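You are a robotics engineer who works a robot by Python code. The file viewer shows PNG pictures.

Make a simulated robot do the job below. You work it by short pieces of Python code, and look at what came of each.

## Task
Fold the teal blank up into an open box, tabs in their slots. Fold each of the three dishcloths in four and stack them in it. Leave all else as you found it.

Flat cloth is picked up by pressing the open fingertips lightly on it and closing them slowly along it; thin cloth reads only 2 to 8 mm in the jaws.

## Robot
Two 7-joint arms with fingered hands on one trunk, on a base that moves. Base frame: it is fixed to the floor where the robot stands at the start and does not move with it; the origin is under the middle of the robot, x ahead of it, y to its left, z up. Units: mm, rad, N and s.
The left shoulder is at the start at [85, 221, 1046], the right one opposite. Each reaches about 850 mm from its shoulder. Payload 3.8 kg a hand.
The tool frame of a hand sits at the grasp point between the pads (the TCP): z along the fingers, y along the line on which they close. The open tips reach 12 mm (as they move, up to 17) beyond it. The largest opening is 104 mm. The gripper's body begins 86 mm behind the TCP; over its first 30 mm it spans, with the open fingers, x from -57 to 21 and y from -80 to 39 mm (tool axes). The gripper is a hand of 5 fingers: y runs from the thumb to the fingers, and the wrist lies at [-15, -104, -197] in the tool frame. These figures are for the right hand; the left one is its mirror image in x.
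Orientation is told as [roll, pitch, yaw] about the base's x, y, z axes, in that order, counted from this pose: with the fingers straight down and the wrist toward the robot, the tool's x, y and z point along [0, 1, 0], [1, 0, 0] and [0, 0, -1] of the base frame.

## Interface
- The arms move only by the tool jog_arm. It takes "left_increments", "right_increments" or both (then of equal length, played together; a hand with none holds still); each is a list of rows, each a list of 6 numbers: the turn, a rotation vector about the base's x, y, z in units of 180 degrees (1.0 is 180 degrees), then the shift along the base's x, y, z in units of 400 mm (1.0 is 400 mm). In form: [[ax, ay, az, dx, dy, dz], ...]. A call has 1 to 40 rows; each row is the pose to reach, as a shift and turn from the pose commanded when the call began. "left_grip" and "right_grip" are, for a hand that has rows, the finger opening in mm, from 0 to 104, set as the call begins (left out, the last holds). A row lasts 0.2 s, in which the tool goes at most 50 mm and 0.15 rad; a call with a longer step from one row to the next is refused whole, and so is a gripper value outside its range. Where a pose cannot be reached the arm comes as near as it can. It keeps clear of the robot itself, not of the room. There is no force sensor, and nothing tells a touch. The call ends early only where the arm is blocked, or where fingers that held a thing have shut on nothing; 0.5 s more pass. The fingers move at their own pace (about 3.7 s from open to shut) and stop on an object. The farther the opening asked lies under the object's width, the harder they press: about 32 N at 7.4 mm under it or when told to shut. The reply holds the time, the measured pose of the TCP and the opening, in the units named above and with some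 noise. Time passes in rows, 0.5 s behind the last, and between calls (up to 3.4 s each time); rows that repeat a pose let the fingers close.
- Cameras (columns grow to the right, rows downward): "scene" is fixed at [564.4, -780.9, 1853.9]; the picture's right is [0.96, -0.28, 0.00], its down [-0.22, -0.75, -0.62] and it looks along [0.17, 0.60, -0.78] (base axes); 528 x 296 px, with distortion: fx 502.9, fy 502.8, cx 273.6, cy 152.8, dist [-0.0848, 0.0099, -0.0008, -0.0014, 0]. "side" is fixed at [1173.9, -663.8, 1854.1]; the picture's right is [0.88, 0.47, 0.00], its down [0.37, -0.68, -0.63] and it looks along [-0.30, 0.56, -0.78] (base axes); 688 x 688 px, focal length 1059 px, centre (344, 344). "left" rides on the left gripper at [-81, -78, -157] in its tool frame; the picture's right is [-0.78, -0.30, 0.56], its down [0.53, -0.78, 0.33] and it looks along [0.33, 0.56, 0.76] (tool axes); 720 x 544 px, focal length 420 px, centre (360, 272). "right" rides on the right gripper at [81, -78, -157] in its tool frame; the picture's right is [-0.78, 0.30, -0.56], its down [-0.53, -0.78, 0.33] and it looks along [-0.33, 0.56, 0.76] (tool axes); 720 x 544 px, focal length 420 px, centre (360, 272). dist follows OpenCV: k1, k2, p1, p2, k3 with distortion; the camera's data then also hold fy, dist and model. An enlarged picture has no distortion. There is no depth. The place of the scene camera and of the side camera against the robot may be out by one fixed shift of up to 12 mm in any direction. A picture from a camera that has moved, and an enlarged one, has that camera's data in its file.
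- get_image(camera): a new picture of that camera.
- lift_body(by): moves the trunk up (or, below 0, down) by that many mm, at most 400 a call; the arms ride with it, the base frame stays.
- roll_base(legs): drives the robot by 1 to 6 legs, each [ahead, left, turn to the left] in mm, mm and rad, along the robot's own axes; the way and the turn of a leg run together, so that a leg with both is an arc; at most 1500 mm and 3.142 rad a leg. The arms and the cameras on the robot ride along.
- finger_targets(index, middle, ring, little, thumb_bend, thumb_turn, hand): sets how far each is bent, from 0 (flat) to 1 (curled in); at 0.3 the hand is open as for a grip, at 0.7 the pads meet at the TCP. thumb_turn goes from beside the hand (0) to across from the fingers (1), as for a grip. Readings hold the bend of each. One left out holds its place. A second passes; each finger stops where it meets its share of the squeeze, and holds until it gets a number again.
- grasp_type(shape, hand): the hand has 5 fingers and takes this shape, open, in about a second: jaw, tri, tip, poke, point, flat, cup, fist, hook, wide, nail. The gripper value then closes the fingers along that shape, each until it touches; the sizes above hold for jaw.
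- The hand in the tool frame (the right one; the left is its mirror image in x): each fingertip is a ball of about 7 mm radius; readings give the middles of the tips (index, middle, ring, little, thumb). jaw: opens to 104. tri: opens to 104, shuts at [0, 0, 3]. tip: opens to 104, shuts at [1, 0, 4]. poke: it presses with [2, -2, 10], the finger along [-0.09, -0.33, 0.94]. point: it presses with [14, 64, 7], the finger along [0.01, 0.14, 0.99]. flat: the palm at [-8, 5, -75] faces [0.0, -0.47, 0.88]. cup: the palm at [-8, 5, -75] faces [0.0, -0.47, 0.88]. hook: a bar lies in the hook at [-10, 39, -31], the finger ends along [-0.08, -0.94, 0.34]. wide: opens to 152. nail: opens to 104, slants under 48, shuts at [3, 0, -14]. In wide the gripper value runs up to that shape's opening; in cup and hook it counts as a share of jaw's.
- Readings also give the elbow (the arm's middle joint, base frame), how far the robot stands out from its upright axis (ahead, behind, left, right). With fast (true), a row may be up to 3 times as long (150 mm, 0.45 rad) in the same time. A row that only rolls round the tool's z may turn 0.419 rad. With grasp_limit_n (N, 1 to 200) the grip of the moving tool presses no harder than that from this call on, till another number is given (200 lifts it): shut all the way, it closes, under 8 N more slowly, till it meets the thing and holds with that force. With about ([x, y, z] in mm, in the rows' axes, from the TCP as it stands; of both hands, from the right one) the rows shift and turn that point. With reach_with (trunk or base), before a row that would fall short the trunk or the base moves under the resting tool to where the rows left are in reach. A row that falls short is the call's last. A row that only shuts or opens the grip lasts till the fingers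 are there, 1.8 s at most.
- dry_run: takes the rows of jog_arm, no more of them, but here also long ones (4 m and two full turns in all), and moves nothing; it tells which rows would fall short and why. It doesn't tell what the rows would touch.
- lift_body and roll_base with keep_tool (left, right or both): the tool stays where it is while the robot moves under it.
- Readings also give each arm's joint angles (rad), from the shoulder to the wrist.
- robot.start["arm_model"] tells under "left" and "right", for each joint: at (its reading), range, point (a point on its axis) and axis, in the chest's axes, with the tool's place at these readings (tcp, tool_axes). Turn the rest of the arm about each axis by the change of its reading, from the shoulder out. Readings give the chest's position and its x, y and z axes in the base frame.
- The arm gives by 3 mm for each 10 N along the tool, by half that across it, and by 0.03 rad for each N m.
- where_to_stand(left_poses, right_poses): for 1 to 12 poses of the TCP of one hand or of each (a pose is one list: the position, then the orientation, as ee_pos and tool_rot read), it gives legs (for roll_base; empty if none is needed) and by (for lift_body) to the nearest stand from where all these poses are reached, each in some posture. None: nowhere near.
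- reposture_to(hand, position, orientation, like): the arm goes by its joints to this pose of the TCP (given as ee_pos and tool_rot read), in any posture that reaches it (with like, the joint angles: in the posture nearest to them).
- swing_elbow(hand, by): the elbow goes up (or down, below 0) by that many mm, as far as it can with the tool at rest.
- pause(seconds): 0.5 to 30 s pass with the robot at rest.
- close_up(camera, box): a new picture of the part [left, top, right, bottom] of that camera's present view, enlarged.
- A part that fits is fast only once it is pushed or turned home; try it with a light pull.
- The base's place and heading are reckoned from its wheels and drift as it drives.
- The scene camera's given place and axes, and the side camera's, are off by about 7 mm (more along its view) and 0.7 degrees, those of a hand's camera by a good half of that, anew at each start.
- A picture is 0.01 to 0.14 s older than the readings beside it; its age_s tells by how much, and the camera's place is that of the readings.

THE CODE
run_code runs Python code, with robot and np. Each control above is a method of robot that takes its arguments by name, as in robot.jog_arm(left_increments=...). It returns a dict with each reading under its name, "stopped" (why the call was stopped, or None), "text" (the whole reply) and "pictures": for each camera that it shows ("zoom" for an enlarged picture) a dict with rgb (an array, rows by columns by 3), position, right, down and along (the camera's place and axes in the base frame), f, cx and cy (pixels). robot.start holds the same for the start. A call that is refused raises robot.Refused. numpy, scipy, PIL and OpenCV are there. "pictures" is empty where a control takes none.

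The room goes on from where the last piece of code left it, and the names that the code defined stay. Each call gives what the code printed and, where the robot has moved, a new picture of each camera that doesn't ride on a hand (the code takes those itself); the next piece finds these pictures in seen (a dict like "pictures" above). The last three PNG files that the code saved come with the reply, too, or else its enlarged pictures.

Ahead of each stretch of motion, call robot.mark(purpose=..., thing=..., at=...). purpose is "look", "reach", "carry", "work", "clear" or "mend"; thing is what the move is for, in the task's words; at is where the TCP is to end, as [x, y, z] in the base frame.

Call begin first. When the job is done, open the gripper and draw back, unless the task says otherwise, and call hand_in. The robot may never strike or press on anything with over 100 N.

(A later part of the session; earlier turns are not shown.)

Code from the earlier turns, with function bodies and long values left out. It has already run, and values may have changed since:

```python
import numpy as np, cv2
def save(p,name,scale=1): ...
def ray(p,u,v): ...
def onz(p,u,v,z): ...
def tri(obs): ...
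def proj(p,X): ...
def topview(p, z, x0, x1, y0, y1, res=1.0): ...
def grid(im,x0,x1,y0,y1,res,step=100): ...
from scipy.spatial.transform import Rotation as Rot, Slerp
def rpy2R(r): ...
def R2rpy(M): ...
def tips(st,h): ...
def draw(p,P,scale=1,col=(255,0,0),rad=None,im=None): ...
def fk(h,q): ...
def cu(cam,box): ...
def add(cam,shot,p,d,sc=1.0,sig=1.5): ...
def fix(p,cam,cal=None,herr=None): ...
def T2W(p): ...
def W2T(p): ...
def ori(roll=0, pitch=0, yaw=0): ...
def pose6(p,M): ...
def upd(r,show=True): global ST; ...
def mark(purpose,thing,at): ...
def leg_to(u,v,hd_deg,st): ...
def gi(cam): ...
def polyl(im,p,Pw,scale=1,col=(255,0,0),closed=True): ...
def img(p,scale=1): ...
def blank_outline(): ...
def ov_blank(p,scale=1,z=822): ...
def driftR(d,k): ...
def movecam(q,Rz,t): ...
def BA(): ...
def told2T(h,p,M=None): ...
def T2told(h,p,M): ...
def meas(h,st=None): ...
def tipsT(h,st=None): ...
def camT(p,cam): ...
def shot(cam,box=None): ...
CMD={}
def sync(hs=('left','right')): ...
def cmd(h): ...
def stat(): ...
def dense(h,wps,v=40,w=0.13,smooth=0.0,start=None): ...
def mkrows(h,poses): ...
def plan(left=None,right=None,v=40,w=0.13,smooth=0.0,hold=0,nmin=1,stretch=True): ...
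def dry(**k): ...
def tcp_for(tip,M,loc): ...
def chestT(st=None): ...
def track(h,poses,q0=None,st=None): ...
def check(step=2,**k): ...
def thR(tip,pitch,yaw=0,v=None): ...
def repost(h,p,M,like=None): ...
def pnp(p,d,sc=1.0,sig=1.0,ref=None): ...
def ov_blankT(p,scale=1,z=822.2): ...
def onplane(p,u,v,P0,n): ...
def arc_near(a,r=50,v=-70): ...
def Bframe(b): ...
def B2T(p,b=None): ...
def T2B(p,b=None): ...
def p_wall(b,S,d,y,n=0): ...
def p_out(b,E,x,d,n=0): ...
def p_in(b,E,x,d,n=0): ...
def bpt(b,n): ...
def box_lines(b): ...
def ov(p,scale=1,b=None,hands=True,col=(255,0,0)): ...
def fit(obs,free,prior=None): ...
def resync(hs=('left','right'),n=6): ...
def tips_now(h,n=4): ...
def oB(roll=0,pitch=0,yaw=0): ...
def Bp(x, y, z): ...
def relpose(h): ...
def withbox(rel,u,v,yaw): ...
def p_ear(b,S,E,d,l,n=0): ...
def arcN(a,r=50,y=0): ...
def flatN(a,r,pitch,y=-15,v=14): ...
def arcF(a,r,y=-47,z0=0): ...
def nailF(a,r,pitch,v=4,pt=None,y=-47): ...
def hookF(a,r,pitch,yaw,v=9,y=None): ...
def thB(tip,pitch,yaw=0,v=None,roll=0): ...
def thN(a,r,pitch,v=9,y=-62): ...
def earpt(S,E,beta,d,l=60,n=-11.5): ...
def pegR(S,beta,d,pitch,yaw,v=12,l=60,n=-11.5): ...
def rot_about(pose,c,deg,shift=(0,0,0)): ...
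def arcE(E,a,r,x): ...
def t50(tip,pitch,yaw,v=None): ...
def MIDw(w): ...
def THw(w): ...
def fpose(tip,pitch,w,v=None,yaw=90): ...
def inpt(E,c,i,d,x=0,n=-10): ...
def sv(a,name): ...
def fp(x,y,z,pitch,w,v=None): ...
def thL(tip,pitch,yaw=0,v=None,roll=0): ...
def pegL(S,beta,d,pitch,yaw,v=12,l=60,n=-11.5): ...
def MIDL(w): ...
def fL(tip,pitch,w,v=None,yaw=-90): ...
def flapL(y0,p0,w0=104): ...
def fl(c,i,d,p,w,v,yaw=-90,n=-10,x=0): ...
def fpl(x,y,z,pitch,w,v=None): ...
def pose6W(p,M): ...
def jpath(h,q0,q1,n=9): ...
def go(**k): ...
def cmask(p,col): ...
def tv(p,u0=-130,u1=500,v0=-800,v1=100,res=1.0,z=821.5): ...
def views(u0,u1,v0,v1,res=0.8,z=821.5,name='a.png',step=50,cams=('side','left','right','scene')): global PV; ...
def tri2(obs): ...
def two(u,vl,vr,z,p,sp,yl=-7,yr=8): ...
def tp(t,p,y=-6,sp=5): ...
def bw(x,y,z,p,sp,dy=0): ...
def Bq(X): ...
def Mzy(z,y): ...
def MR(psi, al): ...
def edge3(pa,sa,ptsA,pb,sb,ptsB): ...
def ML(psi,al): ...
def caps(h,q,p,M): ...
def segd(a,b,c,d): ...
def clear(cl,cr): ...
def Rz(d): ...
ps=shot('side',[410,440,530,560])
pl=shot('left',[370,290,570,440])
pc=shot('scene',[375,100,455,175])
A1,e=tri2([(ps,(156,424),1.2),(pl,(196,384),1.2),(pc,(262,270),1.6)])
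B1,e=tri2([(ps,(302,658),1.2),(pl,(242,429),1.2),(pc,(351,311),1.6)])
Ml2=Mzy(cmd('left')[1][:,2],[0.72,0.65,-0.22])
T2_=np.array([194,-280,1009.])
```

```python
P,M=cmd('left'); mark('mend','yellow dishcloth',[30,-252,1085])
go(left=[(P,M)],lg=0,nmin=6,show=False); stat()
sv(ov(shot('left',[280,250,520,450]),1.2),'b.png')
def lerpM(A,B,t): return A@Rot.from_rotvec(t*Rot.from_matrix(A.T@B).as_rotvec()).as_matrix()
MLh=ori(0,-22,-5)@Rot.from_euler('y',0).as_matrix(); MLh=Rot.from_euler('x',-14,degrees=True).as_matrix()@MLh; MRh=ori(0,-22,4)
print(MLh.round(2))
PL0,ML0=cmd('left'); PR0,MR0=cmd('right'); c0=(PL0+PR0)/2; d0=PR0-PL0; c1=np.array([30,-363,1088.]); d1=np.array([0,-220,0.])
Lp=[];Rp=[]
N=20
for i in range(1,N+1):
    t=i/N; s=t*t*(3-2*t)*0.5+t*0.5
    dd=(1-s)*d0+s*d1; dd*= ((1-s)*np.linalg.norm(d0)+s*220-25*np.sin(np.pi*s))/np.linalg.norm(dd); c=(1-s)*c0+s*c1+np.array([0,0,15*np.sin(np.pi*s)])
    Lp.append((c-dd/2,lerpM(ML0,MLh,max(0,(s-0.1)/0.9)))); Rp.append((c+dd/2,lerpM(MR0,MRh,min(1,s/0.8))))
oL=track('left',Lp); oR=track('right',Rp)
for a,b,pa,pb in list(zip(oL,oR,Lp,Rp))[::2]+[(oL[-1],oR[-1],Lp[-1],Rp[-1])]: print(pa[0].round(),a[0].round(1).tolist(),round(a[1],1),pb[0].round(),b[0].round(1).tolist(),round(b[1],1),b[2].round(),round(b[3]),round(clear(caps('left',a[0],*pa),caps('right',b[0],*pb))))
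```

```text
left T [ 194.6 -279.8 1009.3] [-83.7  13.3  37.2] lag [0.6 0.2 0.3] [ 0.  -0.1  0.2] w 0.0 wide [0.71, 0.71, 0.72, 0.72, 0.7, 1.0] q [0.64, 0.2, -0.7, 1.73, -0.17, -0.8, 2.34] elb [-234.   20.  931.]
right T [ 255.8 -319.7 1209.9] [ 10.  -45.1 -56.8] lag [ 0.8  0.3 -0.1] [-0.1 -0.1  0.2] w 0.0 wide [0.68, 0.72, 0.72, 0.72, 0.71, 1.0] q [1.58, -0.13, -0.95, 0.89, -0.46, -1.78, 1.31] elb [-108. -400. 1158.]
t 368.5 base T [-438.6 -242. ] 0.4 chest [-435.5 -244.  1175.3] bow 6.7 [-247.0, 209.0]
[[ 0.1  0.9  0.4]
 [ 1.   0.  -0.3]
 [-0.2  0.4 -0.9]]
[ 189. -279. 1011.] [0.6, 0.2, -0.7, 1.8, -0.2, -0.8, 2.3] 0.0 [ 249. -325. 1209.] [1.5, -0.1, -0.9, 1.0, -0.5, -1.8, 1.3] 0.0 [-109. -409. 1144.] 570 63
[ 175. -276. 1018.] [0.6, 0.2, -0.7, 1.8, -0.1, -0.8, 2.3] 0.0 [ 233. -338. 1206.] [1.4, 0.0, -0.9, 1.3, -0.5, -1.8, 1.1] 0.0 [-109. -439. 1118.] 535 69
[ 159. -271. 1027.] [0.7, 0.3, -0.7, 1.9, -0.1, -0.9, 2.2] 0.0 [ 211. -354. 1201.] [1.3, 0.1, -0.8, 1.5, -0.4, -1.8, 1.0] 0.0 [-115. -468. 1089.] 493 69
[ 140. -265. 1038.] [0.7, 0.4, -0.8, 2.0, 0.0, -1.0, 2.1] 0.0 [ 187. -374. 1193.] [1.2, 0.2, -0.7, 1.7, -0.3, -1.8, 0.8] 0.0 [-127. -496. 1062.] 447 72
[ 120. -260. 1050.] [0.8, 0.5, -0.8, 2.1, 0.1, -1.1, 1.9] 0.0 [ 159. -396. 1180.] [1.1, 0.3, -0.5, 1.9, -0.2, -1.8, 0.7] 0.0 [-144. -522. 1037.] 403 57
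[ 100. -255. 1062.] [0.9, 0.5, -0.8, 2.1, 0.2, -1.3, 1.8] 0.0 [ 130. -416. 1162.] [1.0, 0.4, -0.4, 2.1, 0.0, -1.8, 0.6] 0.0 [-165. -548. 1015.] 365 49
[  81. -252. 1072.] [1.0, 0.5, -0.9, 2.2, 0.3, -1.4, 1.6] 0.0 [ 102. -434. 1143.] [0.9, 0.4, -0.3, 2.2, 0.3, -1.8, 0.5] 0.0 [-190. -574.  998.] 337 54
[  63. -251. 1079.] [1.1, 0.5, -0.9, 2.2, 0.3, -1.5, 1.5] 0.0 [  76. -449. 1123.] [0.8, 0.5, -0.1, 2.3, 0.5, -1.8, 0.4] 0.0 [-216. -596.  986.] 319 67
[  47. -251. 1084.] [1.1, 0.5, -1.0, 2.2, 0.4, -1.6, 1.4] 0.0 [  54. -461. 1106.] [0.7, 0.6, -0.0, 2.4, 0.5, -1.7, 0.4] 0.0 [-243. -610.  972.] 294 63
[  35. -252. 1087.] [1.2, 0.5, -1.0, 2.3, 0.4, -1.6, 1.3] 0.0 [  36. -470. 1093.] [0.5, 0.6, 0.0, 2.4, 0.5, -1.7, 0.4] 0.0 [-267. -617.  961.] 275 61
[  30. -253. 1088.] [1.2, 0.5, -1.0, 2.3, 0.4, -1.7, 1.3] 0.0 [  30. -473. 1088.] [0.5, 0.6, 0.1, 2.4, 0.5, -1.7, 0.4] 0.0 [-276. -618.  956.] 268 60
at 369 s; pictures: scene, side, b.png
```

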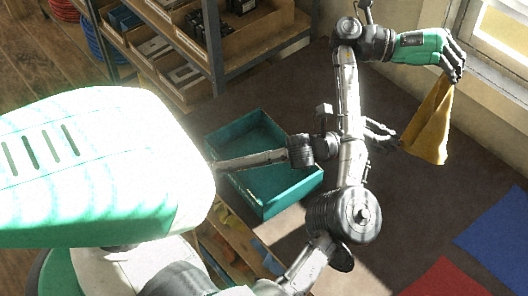

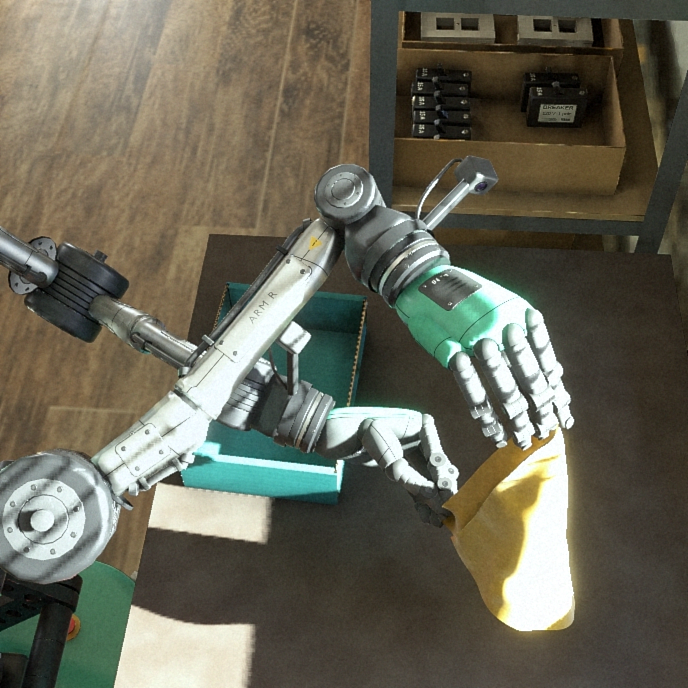

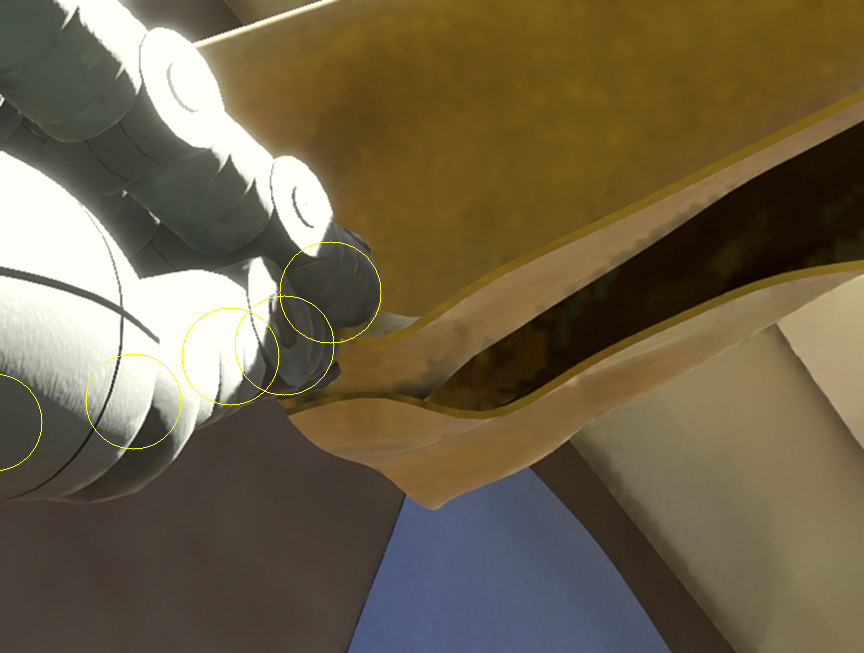

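```python
MRh=ori(0,-20,8); c1=np.array([55,-363,1085.])
Lp=[];Rp=[]
for i in range(1,N+1):
    t=i/N; s=t*t*(3-2*t)*0.5+t*0.5
    dd=(1-s)*d0+s*d1; dd*= ((1-s)*np.linalg.norm(d0)+s*220-22*np.sin(np.pi*s))/np.linalg.norm(dd); c=(1-s)*c0+s*c1+np.array([0,0,15*np.sin(np.pi*s)])
    Lp.append((c-dd/2,lerpM(ML0,MLh,max(0,(s-0.1)/0.9)))); Rp.append((c+dd/2,lerpM(MR0,MRh,min(1,s/0.8))))
def rows(Lp=None,Rp=None,lg=None,rg=None,show=True,extra=None):
    pl_={h:[(np.array(p,float),M) for p,M in ps] for h,ps in (('left',Lp),('right',Rp)) if ps}
    args={h+'_increments':mkrows(h,ps) for h,ps in pl_.items()}
    r=robot.dry_run(**args)
    if 'every row is in reach' not in r['text']: raise Exception('NOT MOVED '+r['text'][:500])
    if lg is not None: args['left_grip']=lg
    if rg is not None: args['right_grip']=rg
    if extra: args.update(extra)
    r=robot.jog_arm(**args)
    for h,ps in pl_.items(): CMD[h]=T2told(h,*ps[-1])
    upd(r,show)
    if r.get('stopped'): sync(); raise Exception('call stopped: '+str(r['stopped']))
    return r
mark('mend','yellow dishcloth',Lp[-1][0])
rows(Lp,Rp)
sv(ov(shot('left'),1.3,hands=False),'a.png'); sv(ov(shot('right'),1.3,hands=False),'b.png'); sv(img(shot('scene',[280,100,500,270]),2),'c.png')
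```

```text
left T [  55.8 -253.4 1085.1] [-15.2 -22.4   0.8] lag [ 0.8 -0.4  0.1] [-0.1  0.1  0. ] w 0.0 wide [0.71, 0.71, 0.72, 0.72, 0.7, 1.0] q [1.23, 0.48, -1.01, 2.19, 0.4, -1.61, 1.3] elb [-148.   93. 1066.]
right T [  55.1 -472.6 1084.8] [ -0.2 -20.2   8.1] lag [ 0.1  0.4 -0.2] [-0.2 -0.3  0. ] w 0.0 wide [0.69, 0.72, 0.72, 0.72, 0.71, 1.0] q [0.61, 0.95, -0.12, 2.32, 0.8, -1.44, 0.57] elb [-285. -700. 1033.]
t 373.0 base T [-438.7 -242.1] 0.4 chest [-435.6 -244.2 1175.4] bow 6.6 [-247.0, 209.0]
at 374 s; pictures: scene, side, a.png, b.png, c.png
```

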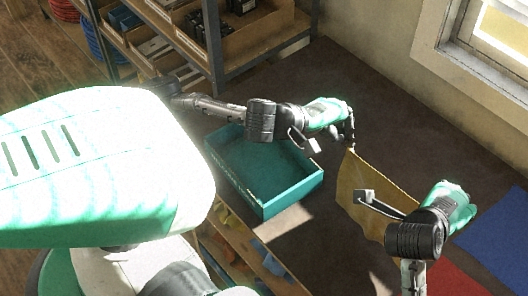

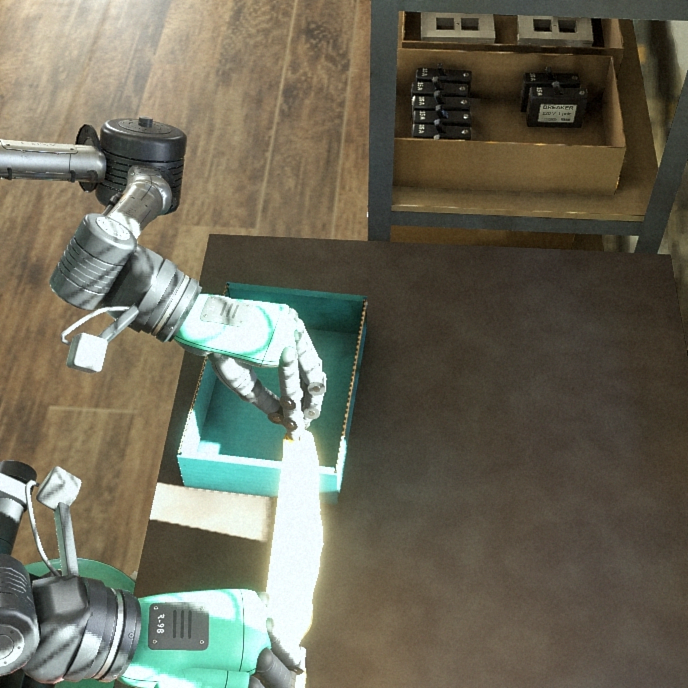

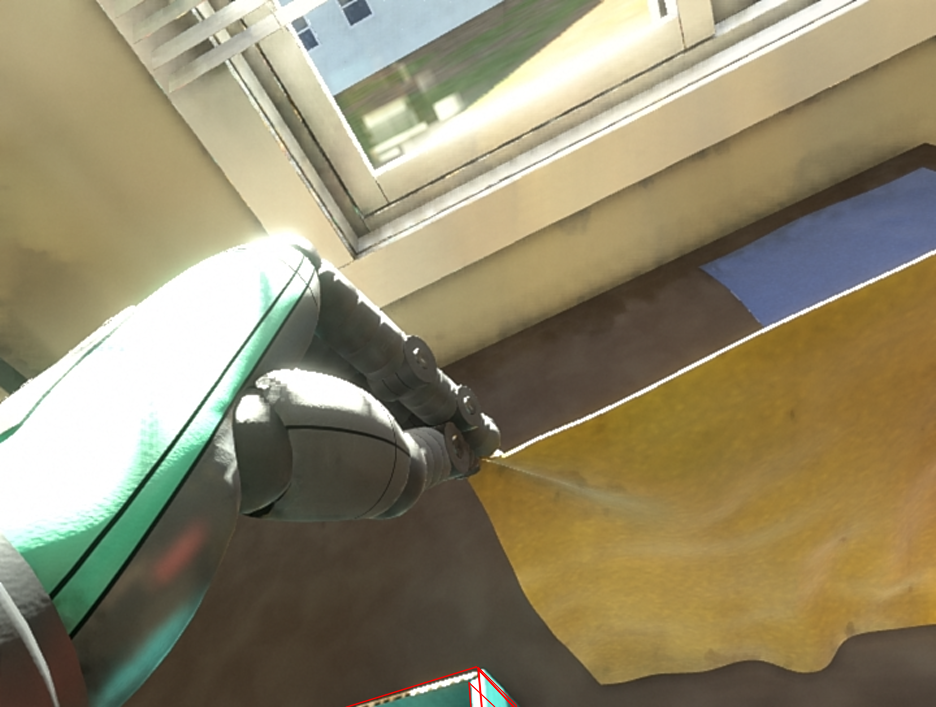

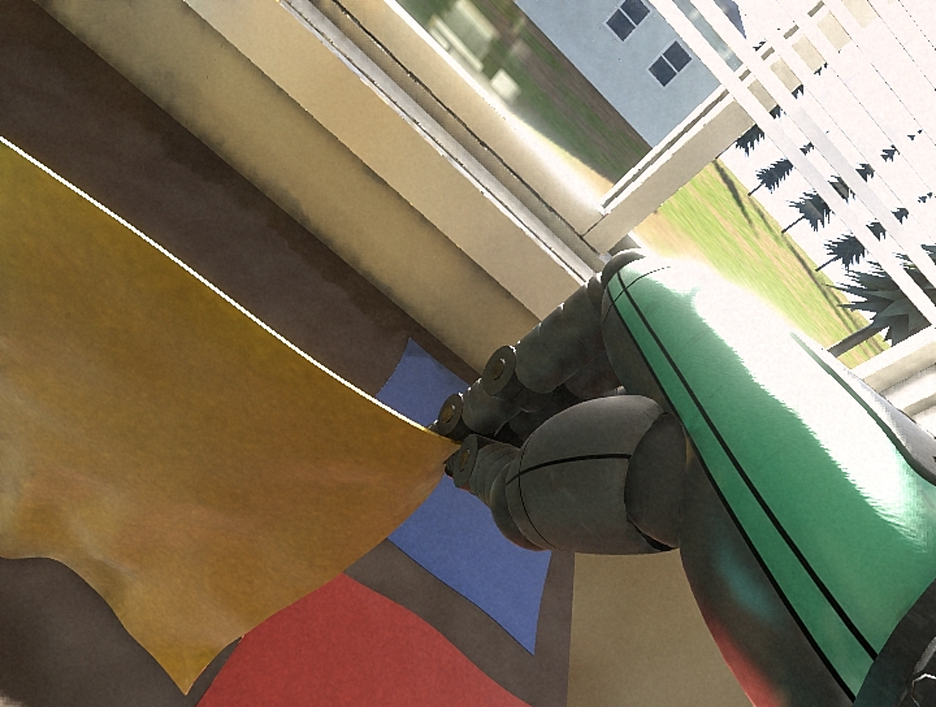

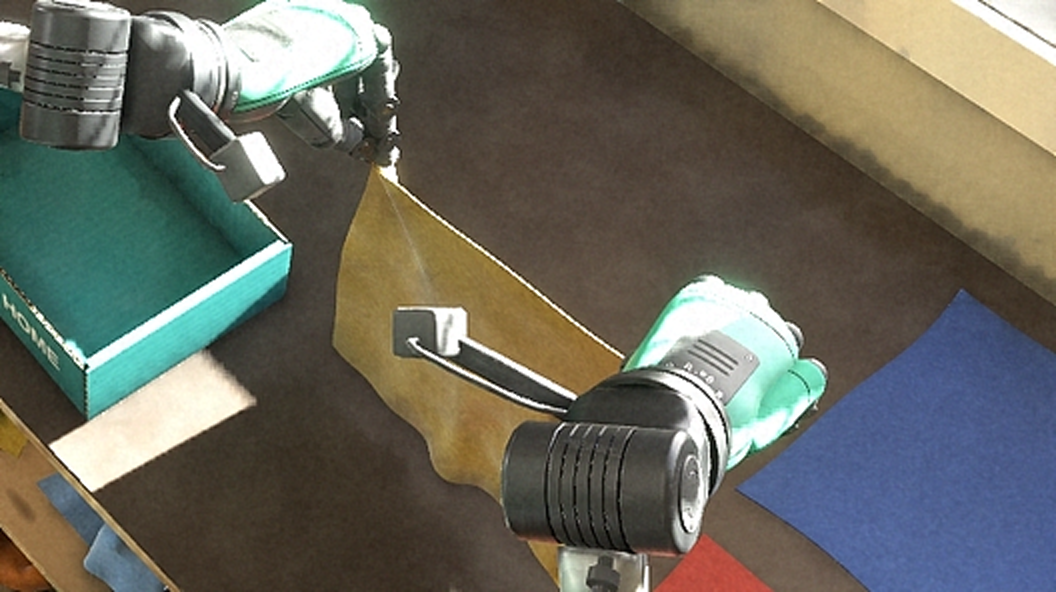

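```python
pl=shot('left'); pr=shot('right'); pc=shot('scene',[280,100,500,270])
print('BL',tri2([(pl,(602,685),1.3),(pc,(332,345),2)]))
for z in (825,835,845): print(z,onz(pr,187/1.3,695/1.3,z).round())
print('top mid', onplane(pl,900/1.3,267/1.3,np.array([70,0,0.]),np.array([1,0,0.])))
a=img(shot('left',[320,300,430,400]),0.75); b=img(shot('right',[290,290,400,390]),0.75); sv(np.hstack([a,b]),'a.png'); sv(img(shot('side',[250,390,350,470]),1),'b.png')
```

```text
BL (array([  69.3, -238. ,  844.5]), [1.1, 1.1])
825 [  45. -482.  825.]
835 [  42. -480.  835.]
845 [  38. -479.  845.]
top mid [  70.  -417.  1064.9]
at 376 s; pictures: a.png, b.png
```

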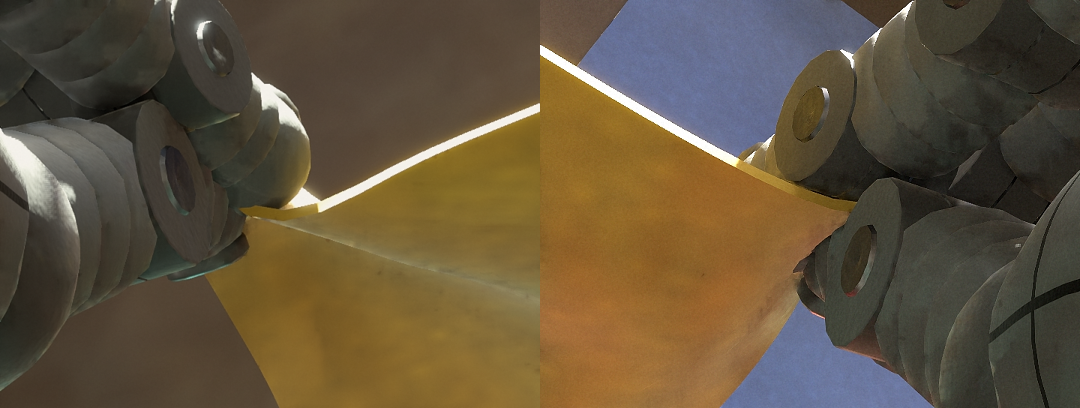

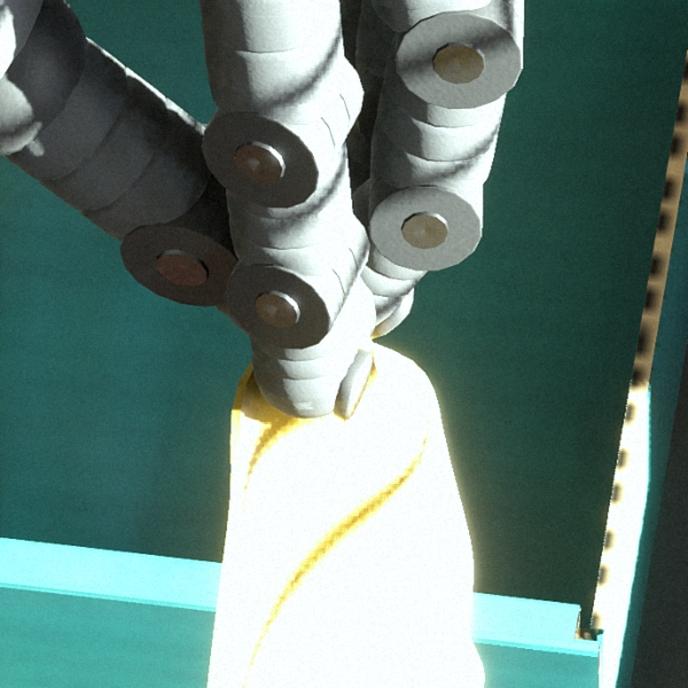

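```python
def two2(u,z,p,sp,vl=-249,vr=-475,du=0): return ([u+du,vl,z],Rot.from_euler('x',-14,degrees=True).as_matrix()@ori(0,p,-5),sp),([u-du,vr,z],ori(0,p,8),sp)
path=[two2(72,1064,-16,12),two2(150,1008,-8,14),two2(228,955,-4,12)]
check(step=6,left=[a for a,b in path],right=[b for a,b in path],smooth=0.7)
mark('work','yellow dishcloth',path[-1][1][0])
go(left=[a for a,b in path],right=[b for a,b in path],smooth=0.7)
views(-10,260,-530,-190,0.6,z=821.5)
```

```text
left
  0 [  62. -251. 1076.] [1.22, 0.49, -0.99, 2.15, 0.44, -1.57, 1.27] err 0.0 elb [-154.  101. 1065.] d 349
  6 [ 126. -249. 1025.] [1.21, 0.44, -0.99, 1.84, 0.57, -1.4, 1.11] err 0.0 elb [-150.   89. 1060.] d 423
  12 [ 188. -249.  982.] [1.23, 0.34, -1.01, 1.5, 0.64, -1.24, 0.96] err 0.0 elb [-140.   61. 1061.] d 494
  16 [ 228. -249.  955.] [1.26, 0.25, -1.01, 1.24, 0.68, -1.13, 0.84] err 0.0 elb [-131.   34. 1067.] d 539
right
  0 [  63. -474. 1076.] [0.62, 0.94, -0.15, 2.29, 0.8, -1.44, 0.56] err 0.0 elb [-285. -692. 1031.] d 313
  6 [ 126. -475. 1025.] [0.79, 0.8, -0.36, 1.97, 0.75, -1.43, 0.44] err 0.0 elb [-243. -661. 1024.] d 392
  12 [ 188. -475.  982.] [0.92, 0.66, -0.48, 1.64, 0.7, -1.36, 0.31] err 0.0 elb [-205. -626. 1025.] d 467
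  16 [ 228. -475.  955.] [1.01, 0.56, -0.54, 1.4, 0.68, -1.29, 0.23] err 0.0 elb [-181. -600. 1031.] d 513
left T [ 228.8 -249.8  954.3] [-13.8  -4.9  -3.8] lag [ 0.8 -0.8 -0.7] [0.2 0.1 0.1] w 0.0 wide [0.71, 0.7, 0.72, 0.72, 0.7, 1.0] q [1.26, 0.24, -1.01, 1.24, 0.67, -1.14, 0.84] elb [-128.   25. 1065.]
right T [ 228.7 -473.8  954.3] [ 0.  -3.8  8.2] lag [ 0.7  1.2 -0.7] [-0.   0.2  0.2] w 0.0 wide [0.69, 0.72, 0.72, 0.72, 0.71, 1.0] q [1.02, 0.55, -0.54, 1.38, 0.68, -1.29, 0.22] elb [-176. -604. 1034.]
t 379.5 base T [-438.6 -242. ] 0.4 chest [-434.9 -243.9 1175.5] bow 6.7 [-247.0, 209.0]
at 380 s; pictures: scene, side, a.png
```

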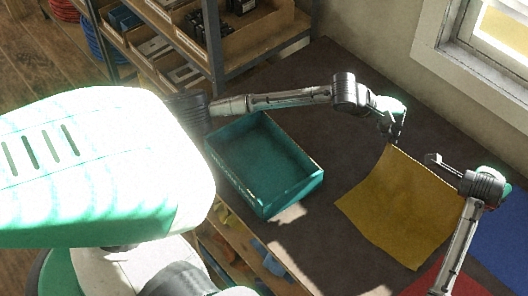

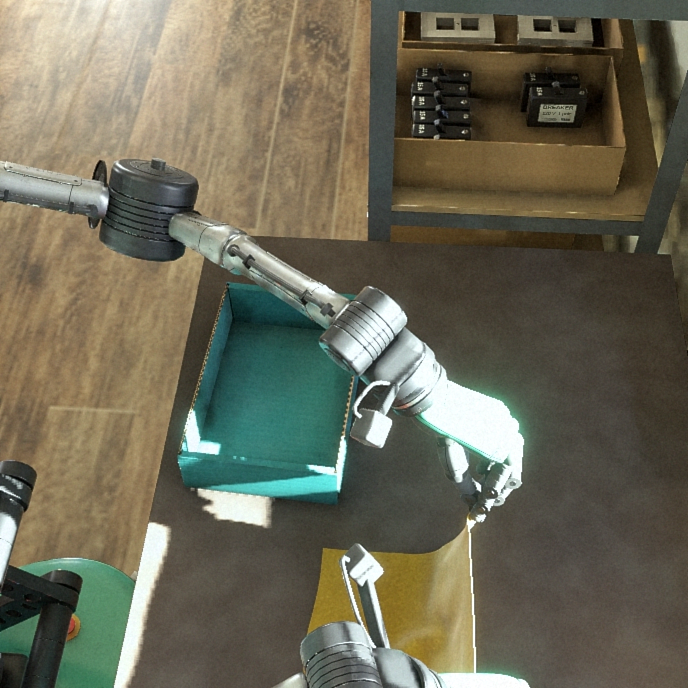

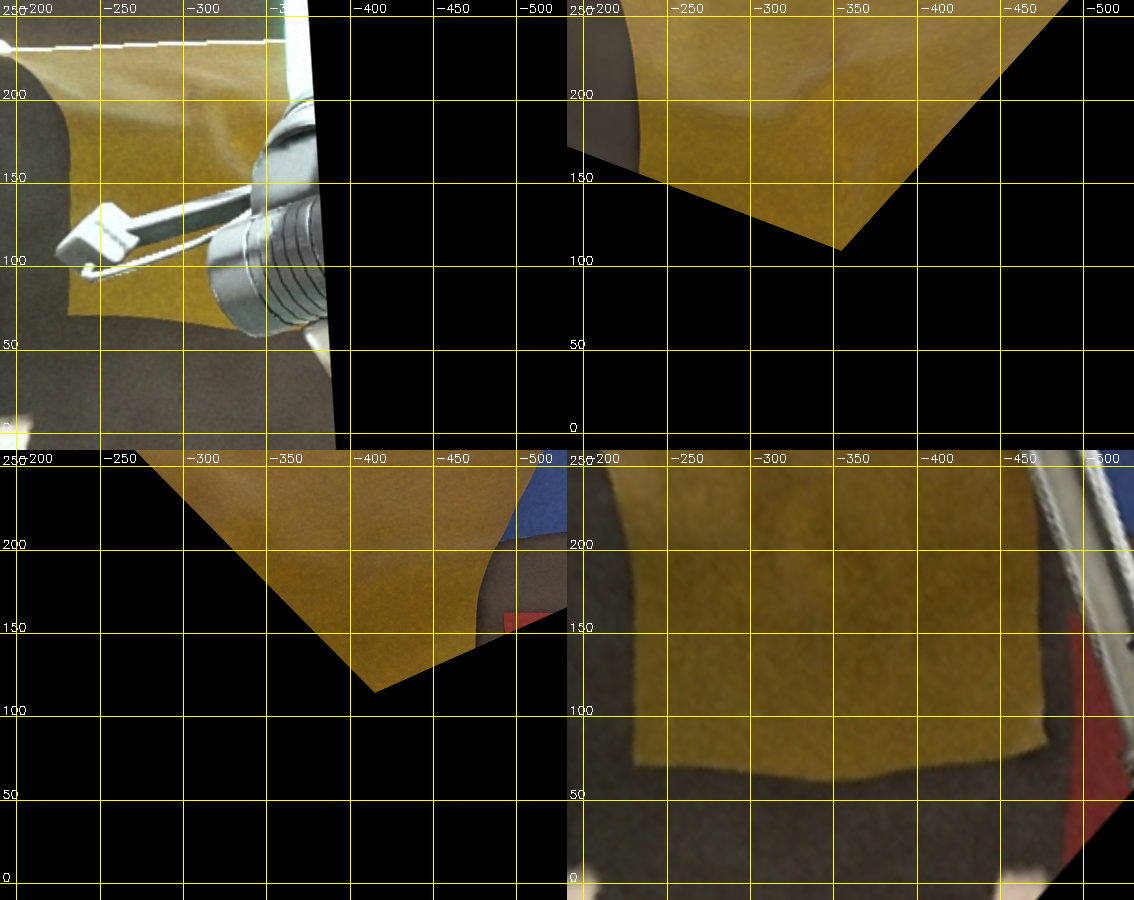

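```python
path=[two2(165,930,-12,13,-246,-470,-3),two2(112,892,-22,13,-244,-468,-6),two2(90,864,-28,10,-243,-467,-7),two2(87,845,-30,7,-243,-467,-7)]
mark('work','yellow dishcloth',path[-1][1][0])
go(left=[a for a,b in path],right=[b for a,b in path],smooth=0.6)
views(10,260,-530,-190,0.6,z=822.5)
sv(ov(PV['left'],1.3),'b.png'); sv(ov(PV['right'],1.3),'c.png')
```

```text
left T [  80.2 -243.1  845. ] [-16.4 -30.3   3.4] lag [ 0.2 -0.1  0. ] [-0.2 -0.1  0.1] w 0.0 wide [0.71, 0.7, 0.72, 0.72, 0.7, 1.0] q [0.71, 0.55, -1.23, 1.93, -0.38, -1.08, 1.57] elb [-242.  107.  958.]
right T [  93.7 -466.8  844.8] [ -0.2 -29.9   8. ] lag [-0.3  0.2 -0.2] [-0.2  0.1 -0.1] w 0.0 wide [0.69, 0.72, 0.72, 0.72, 0.7, 1.0] q [0.05, 0.78, -0.28, 2.05, 0.08, -0.64, 0.7] elb [-379. -663.  955.]
t 383.7 base T [-438.7 -242.1] 0.4 chest [-435.7 -244.  1174.9] bow 6.7 [-247.0, 209.0]
at 384 s; pictures: scene, side, a.png, b.png, c.png
```

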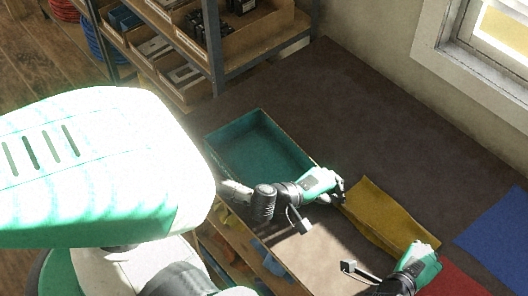

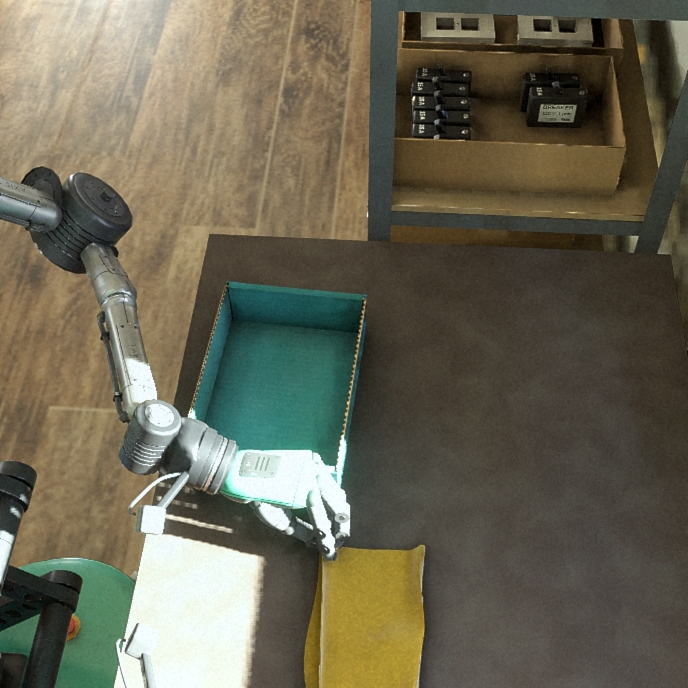

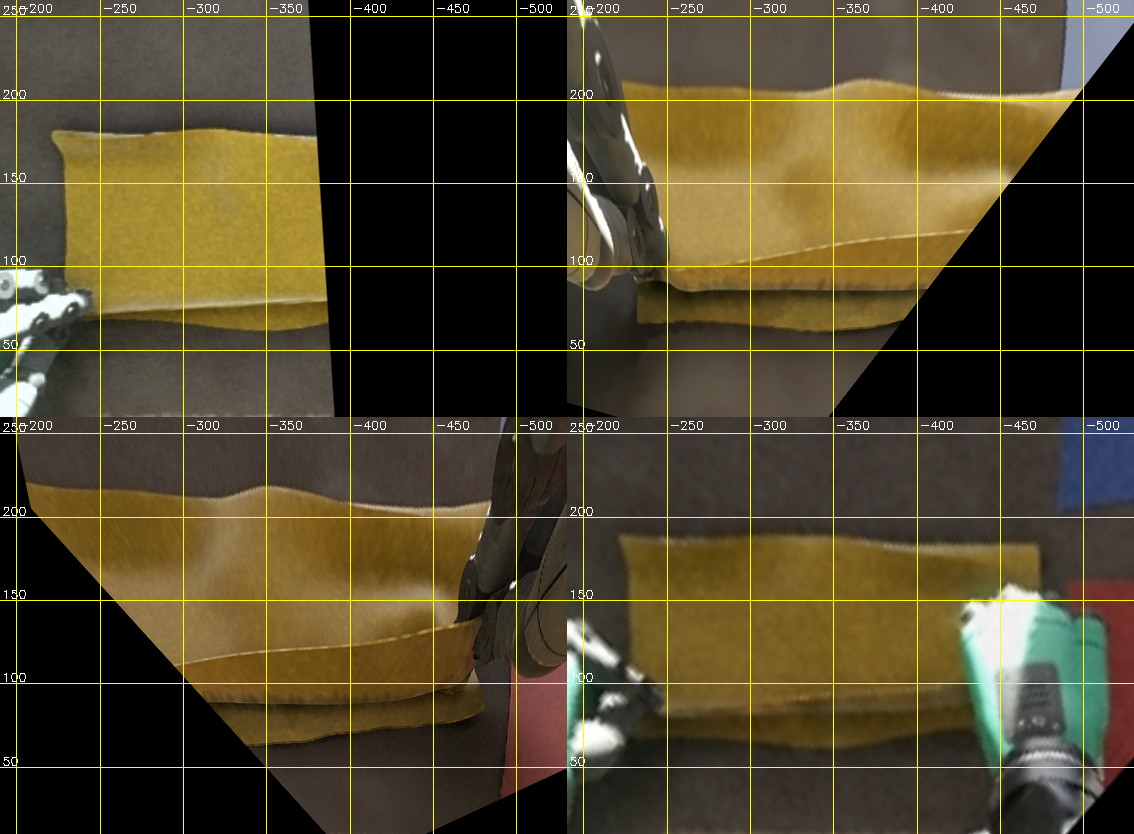

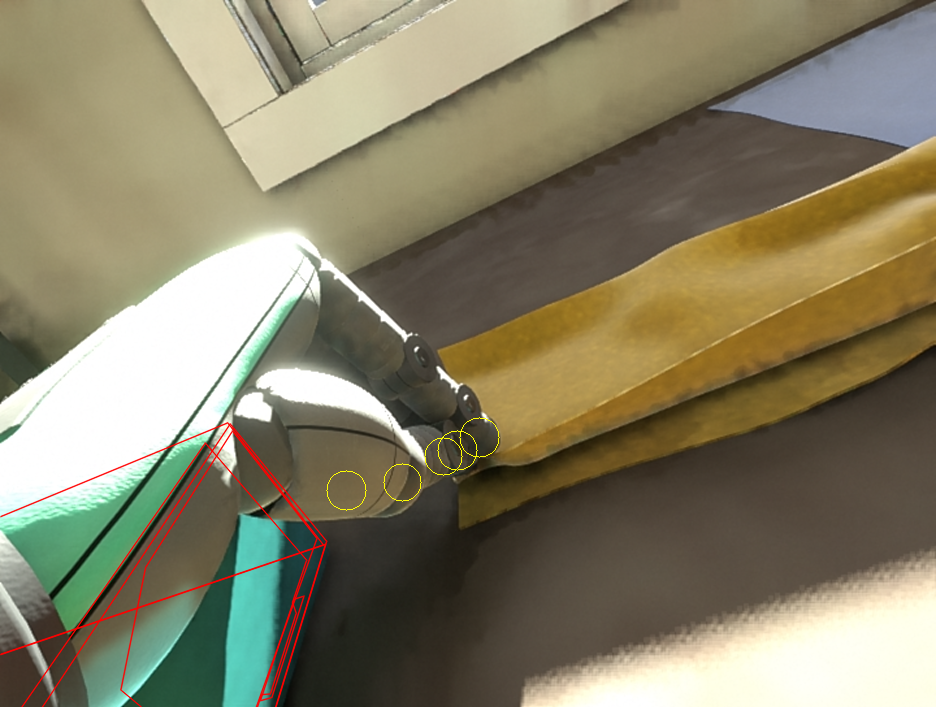

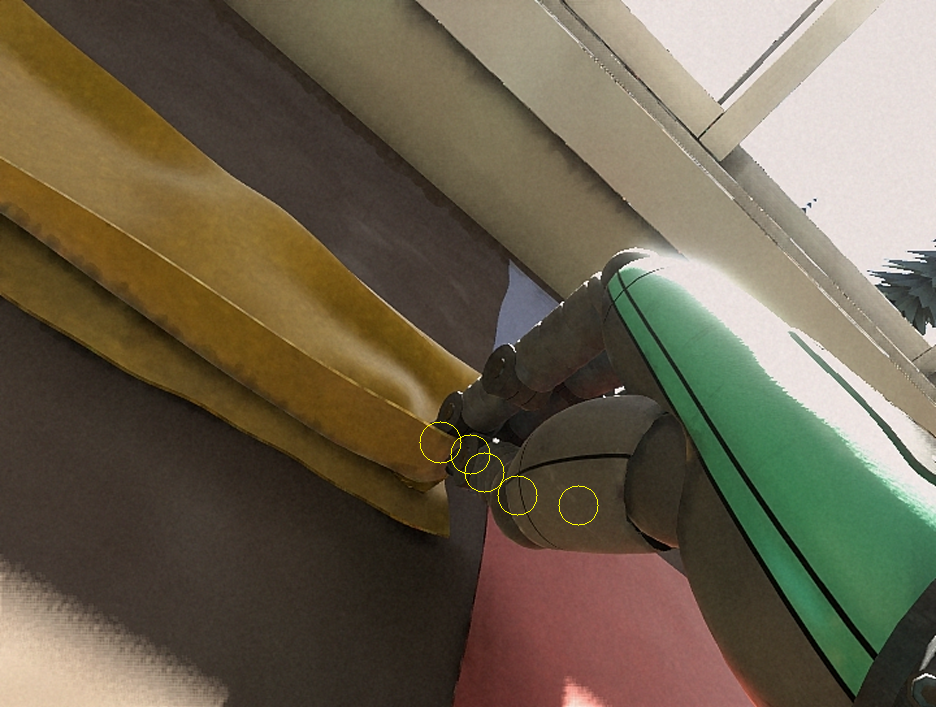

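```python
sv(img(shot('right',[220,230,420,430]),1.3),'a.png'); sv(img(shot('scene',[335,165,455,275]),2),'b.png'); sv(img(shot('left',[520,80,720,300]),1.2),'c.png')
```

```text
at 384 s; pictures: a.png, b.png, c.png
```

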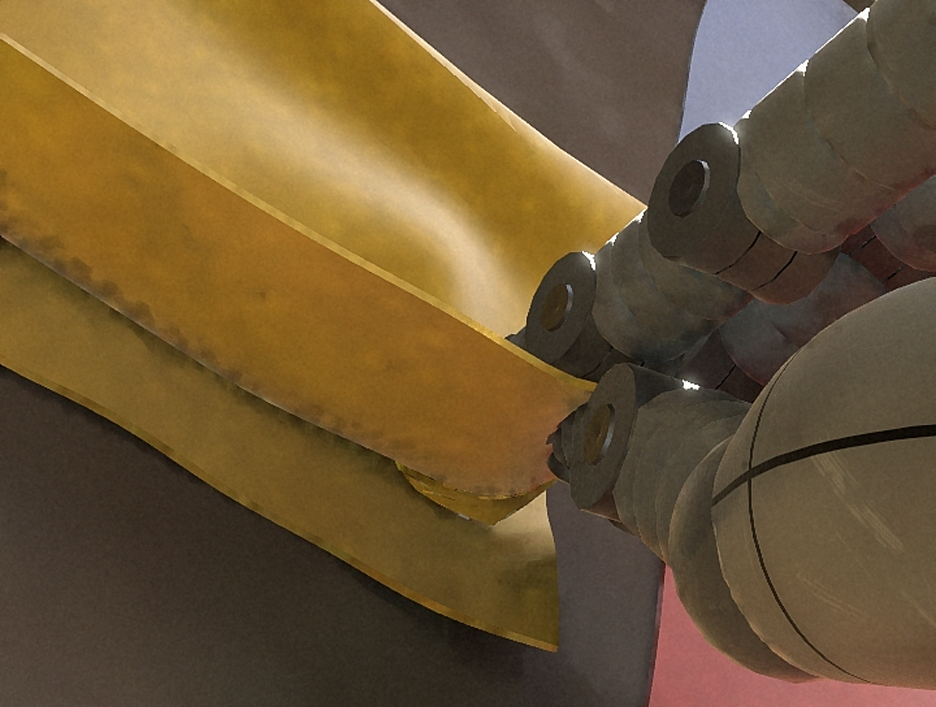

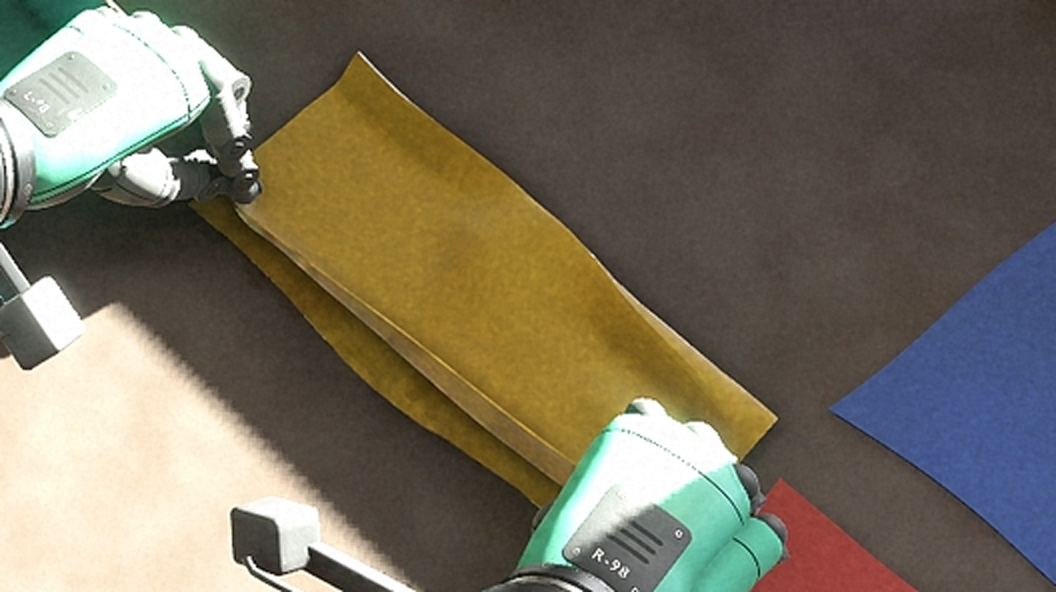

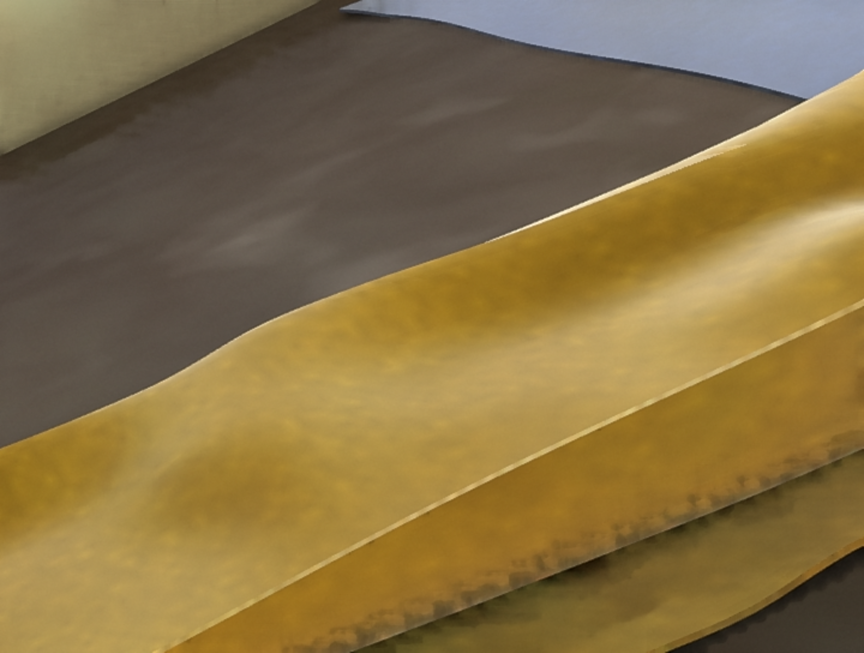

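```python
pz=shot('right',[280,320,360,380]); sv(img(pz,1.3),'a.png')
pb=shot('scene',[335,165,455,275]); pr=shot('right'); pl=shot('left'); ps=shot('side')
for z in (828,833,838): print(z,'fold R',onz(pb,777/2,419/2,z).round(),'fold L',onz(pb,359/2,52/2,z).round())
print('fold L',tri2([(pb,(359,52),2),(ps,(424,545),1)]))
print('BR',onz(pr,447/1.3,535/1.3,822).round(),'BL',onz(pl,460/1.3,528/1.3,822).round())
print('top edge'); edge3(pr,1.3,[(0,159),(200,287),(330,370),(420,425)],pb,2,[(240,205),(330,283),(420,348),(500,412),(575,465),(640,512)])
```

```text
828 fold R [ 179. -474.  828.] fold L [ 185. -226.  828.]
833 fold R [ 176. -475.  833.] fold L [ 182. -228.  833.]
838 fold R [ 173. -476.  838.] fold L [ 179. -230.  838.]
fold L (array([ 180.7, -228.3,  835.3]), [0.1, 0.1])
BR [  85. -480.  822.] BL [  67. -232.  822.]
top edge
(0, 159) (array([  73.7, -319.8,  848.3]), [0.1, 0.1])
(200, 287) (array([  79.3, -372.5,  848.5]), [0.2, 0.2])
(330, 370) (array([  82.1, -413.7,  849.9]), [0.1, 0.1])
(420, 425) (array([  86. , -446. ,  850.7]), [0.1, 0.1])
at 384 s; pictures: a.png
```

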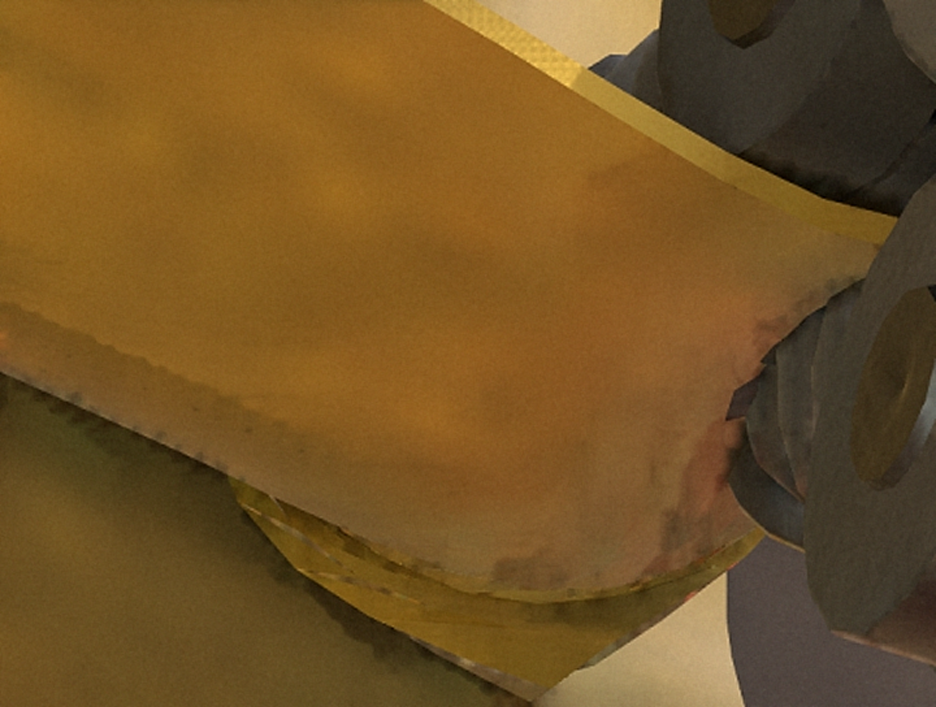

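```python
path=[two2(105,885,-26,14,-243,-467,-7),two2(170,935,-18,18,-243,-467,-7),two2(240,928,-18,18,-243,-466,-7),two2(295,885,-22,16,-242,-466,-7),two2(320,848,-24,12,-242,-466,-7)]
check(step=8,left=[a for a,b in path],right=[b for a,b in path],smooth=0.8)
mark('mend','yellow dishcloth',path[-1][1][0])
go(left=[a for a,b in path],right=[b for a,b in path],smooth=0.8)
views(30,380,-530,-190,0.7,z=822)
sv(ov(PV['left'],1.3),'b.png'); sv(ov(PV['right'],1.3),'c.png')
```

```text
left
  0 [  86. -243.  858.] [0.75, 0.56, -1.21, 1.94, -0.3, -1.09, 1.52] err 0.0 elb [-238.  115.  965.] d 400
  8 [ 184. -243.  933.] [1.07, 0.43, -1.08, 1.65, 0.3, -1.07, 1.17] err 0.0 elb [-168.   83. 1022.] d 465
  16 [ 293. -242.  877.] [1.14, 0.18, -1.1, 1.0, 0.23, -0.65, 1.11] err 0.0 elb [-144.   12. 1031.] d 572
  19 [ 313. -242.  848.] [1.15, 0.08, -1.11, 0.76, 0.16, -0.5, 1.15] err 0.0 elb [-142.  -18. 1033.] d 597
right
  0 [ 100. -467.  858.] [0.09, 0.8, -0.29, 2.06, 0.14, -0.68, 0.68] err 0.0 elb [-373. -662.  961.] d 371
  8 [ 198. -467.  933.] [0.7, 0.7, -0.47, 1.73, 0.54, -1.03, 0.4] err 0.0 elb [-245. -634.  991.] d 449
  16 [ 307. -466.  877.] [0.93, 0.45, -0.57, 1.1, 0.54, -0.67, 0.18] err 0.0 elb [-184. -568. 1002.] d 559
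  19 [ 327. -466.  848.] [0.97, 0.37, -0.59, 0.9, 0.59, -0.51, 0.1] err 0.0 elb [-171. -548. 1007.] d 585
left T [ 313.4 -242.6  849.3] [-15.4 -24.4   1.5] lag [ 0.4 -0.6  1.3] [-0.1  0.   0.2] w 0.0 wide [0.71, 0.7, 0.72, 0.72, 0.7, 1.0] q [1.14, 0.07, -1.07, 0.78, 0.13, -0.51, 1.13] elb [-141.  -26. 1030.]
right T [ 327.3 -466.   848.2] [ -0.3 -23.9   8.2] lag [ 0.3 -0.   0.2] [-0.3  0.1  0.1] w 0.0 wide [0.7, 0.72, 0.72, 0.72, 0.71, 1.0] q [0.99, 0.37, -0.6, 0.88, 0.6, -0.51, 0.08] elb [-165. -553. 1011.]
t 388.4 base T [-438.7 -242.1] 0.4 chest [-436.  -243.9 1175.4] bow 6.6 [-247.0, 209.0]
at 389 s; pictures: scene, side, a.png, b.png, c.png
```

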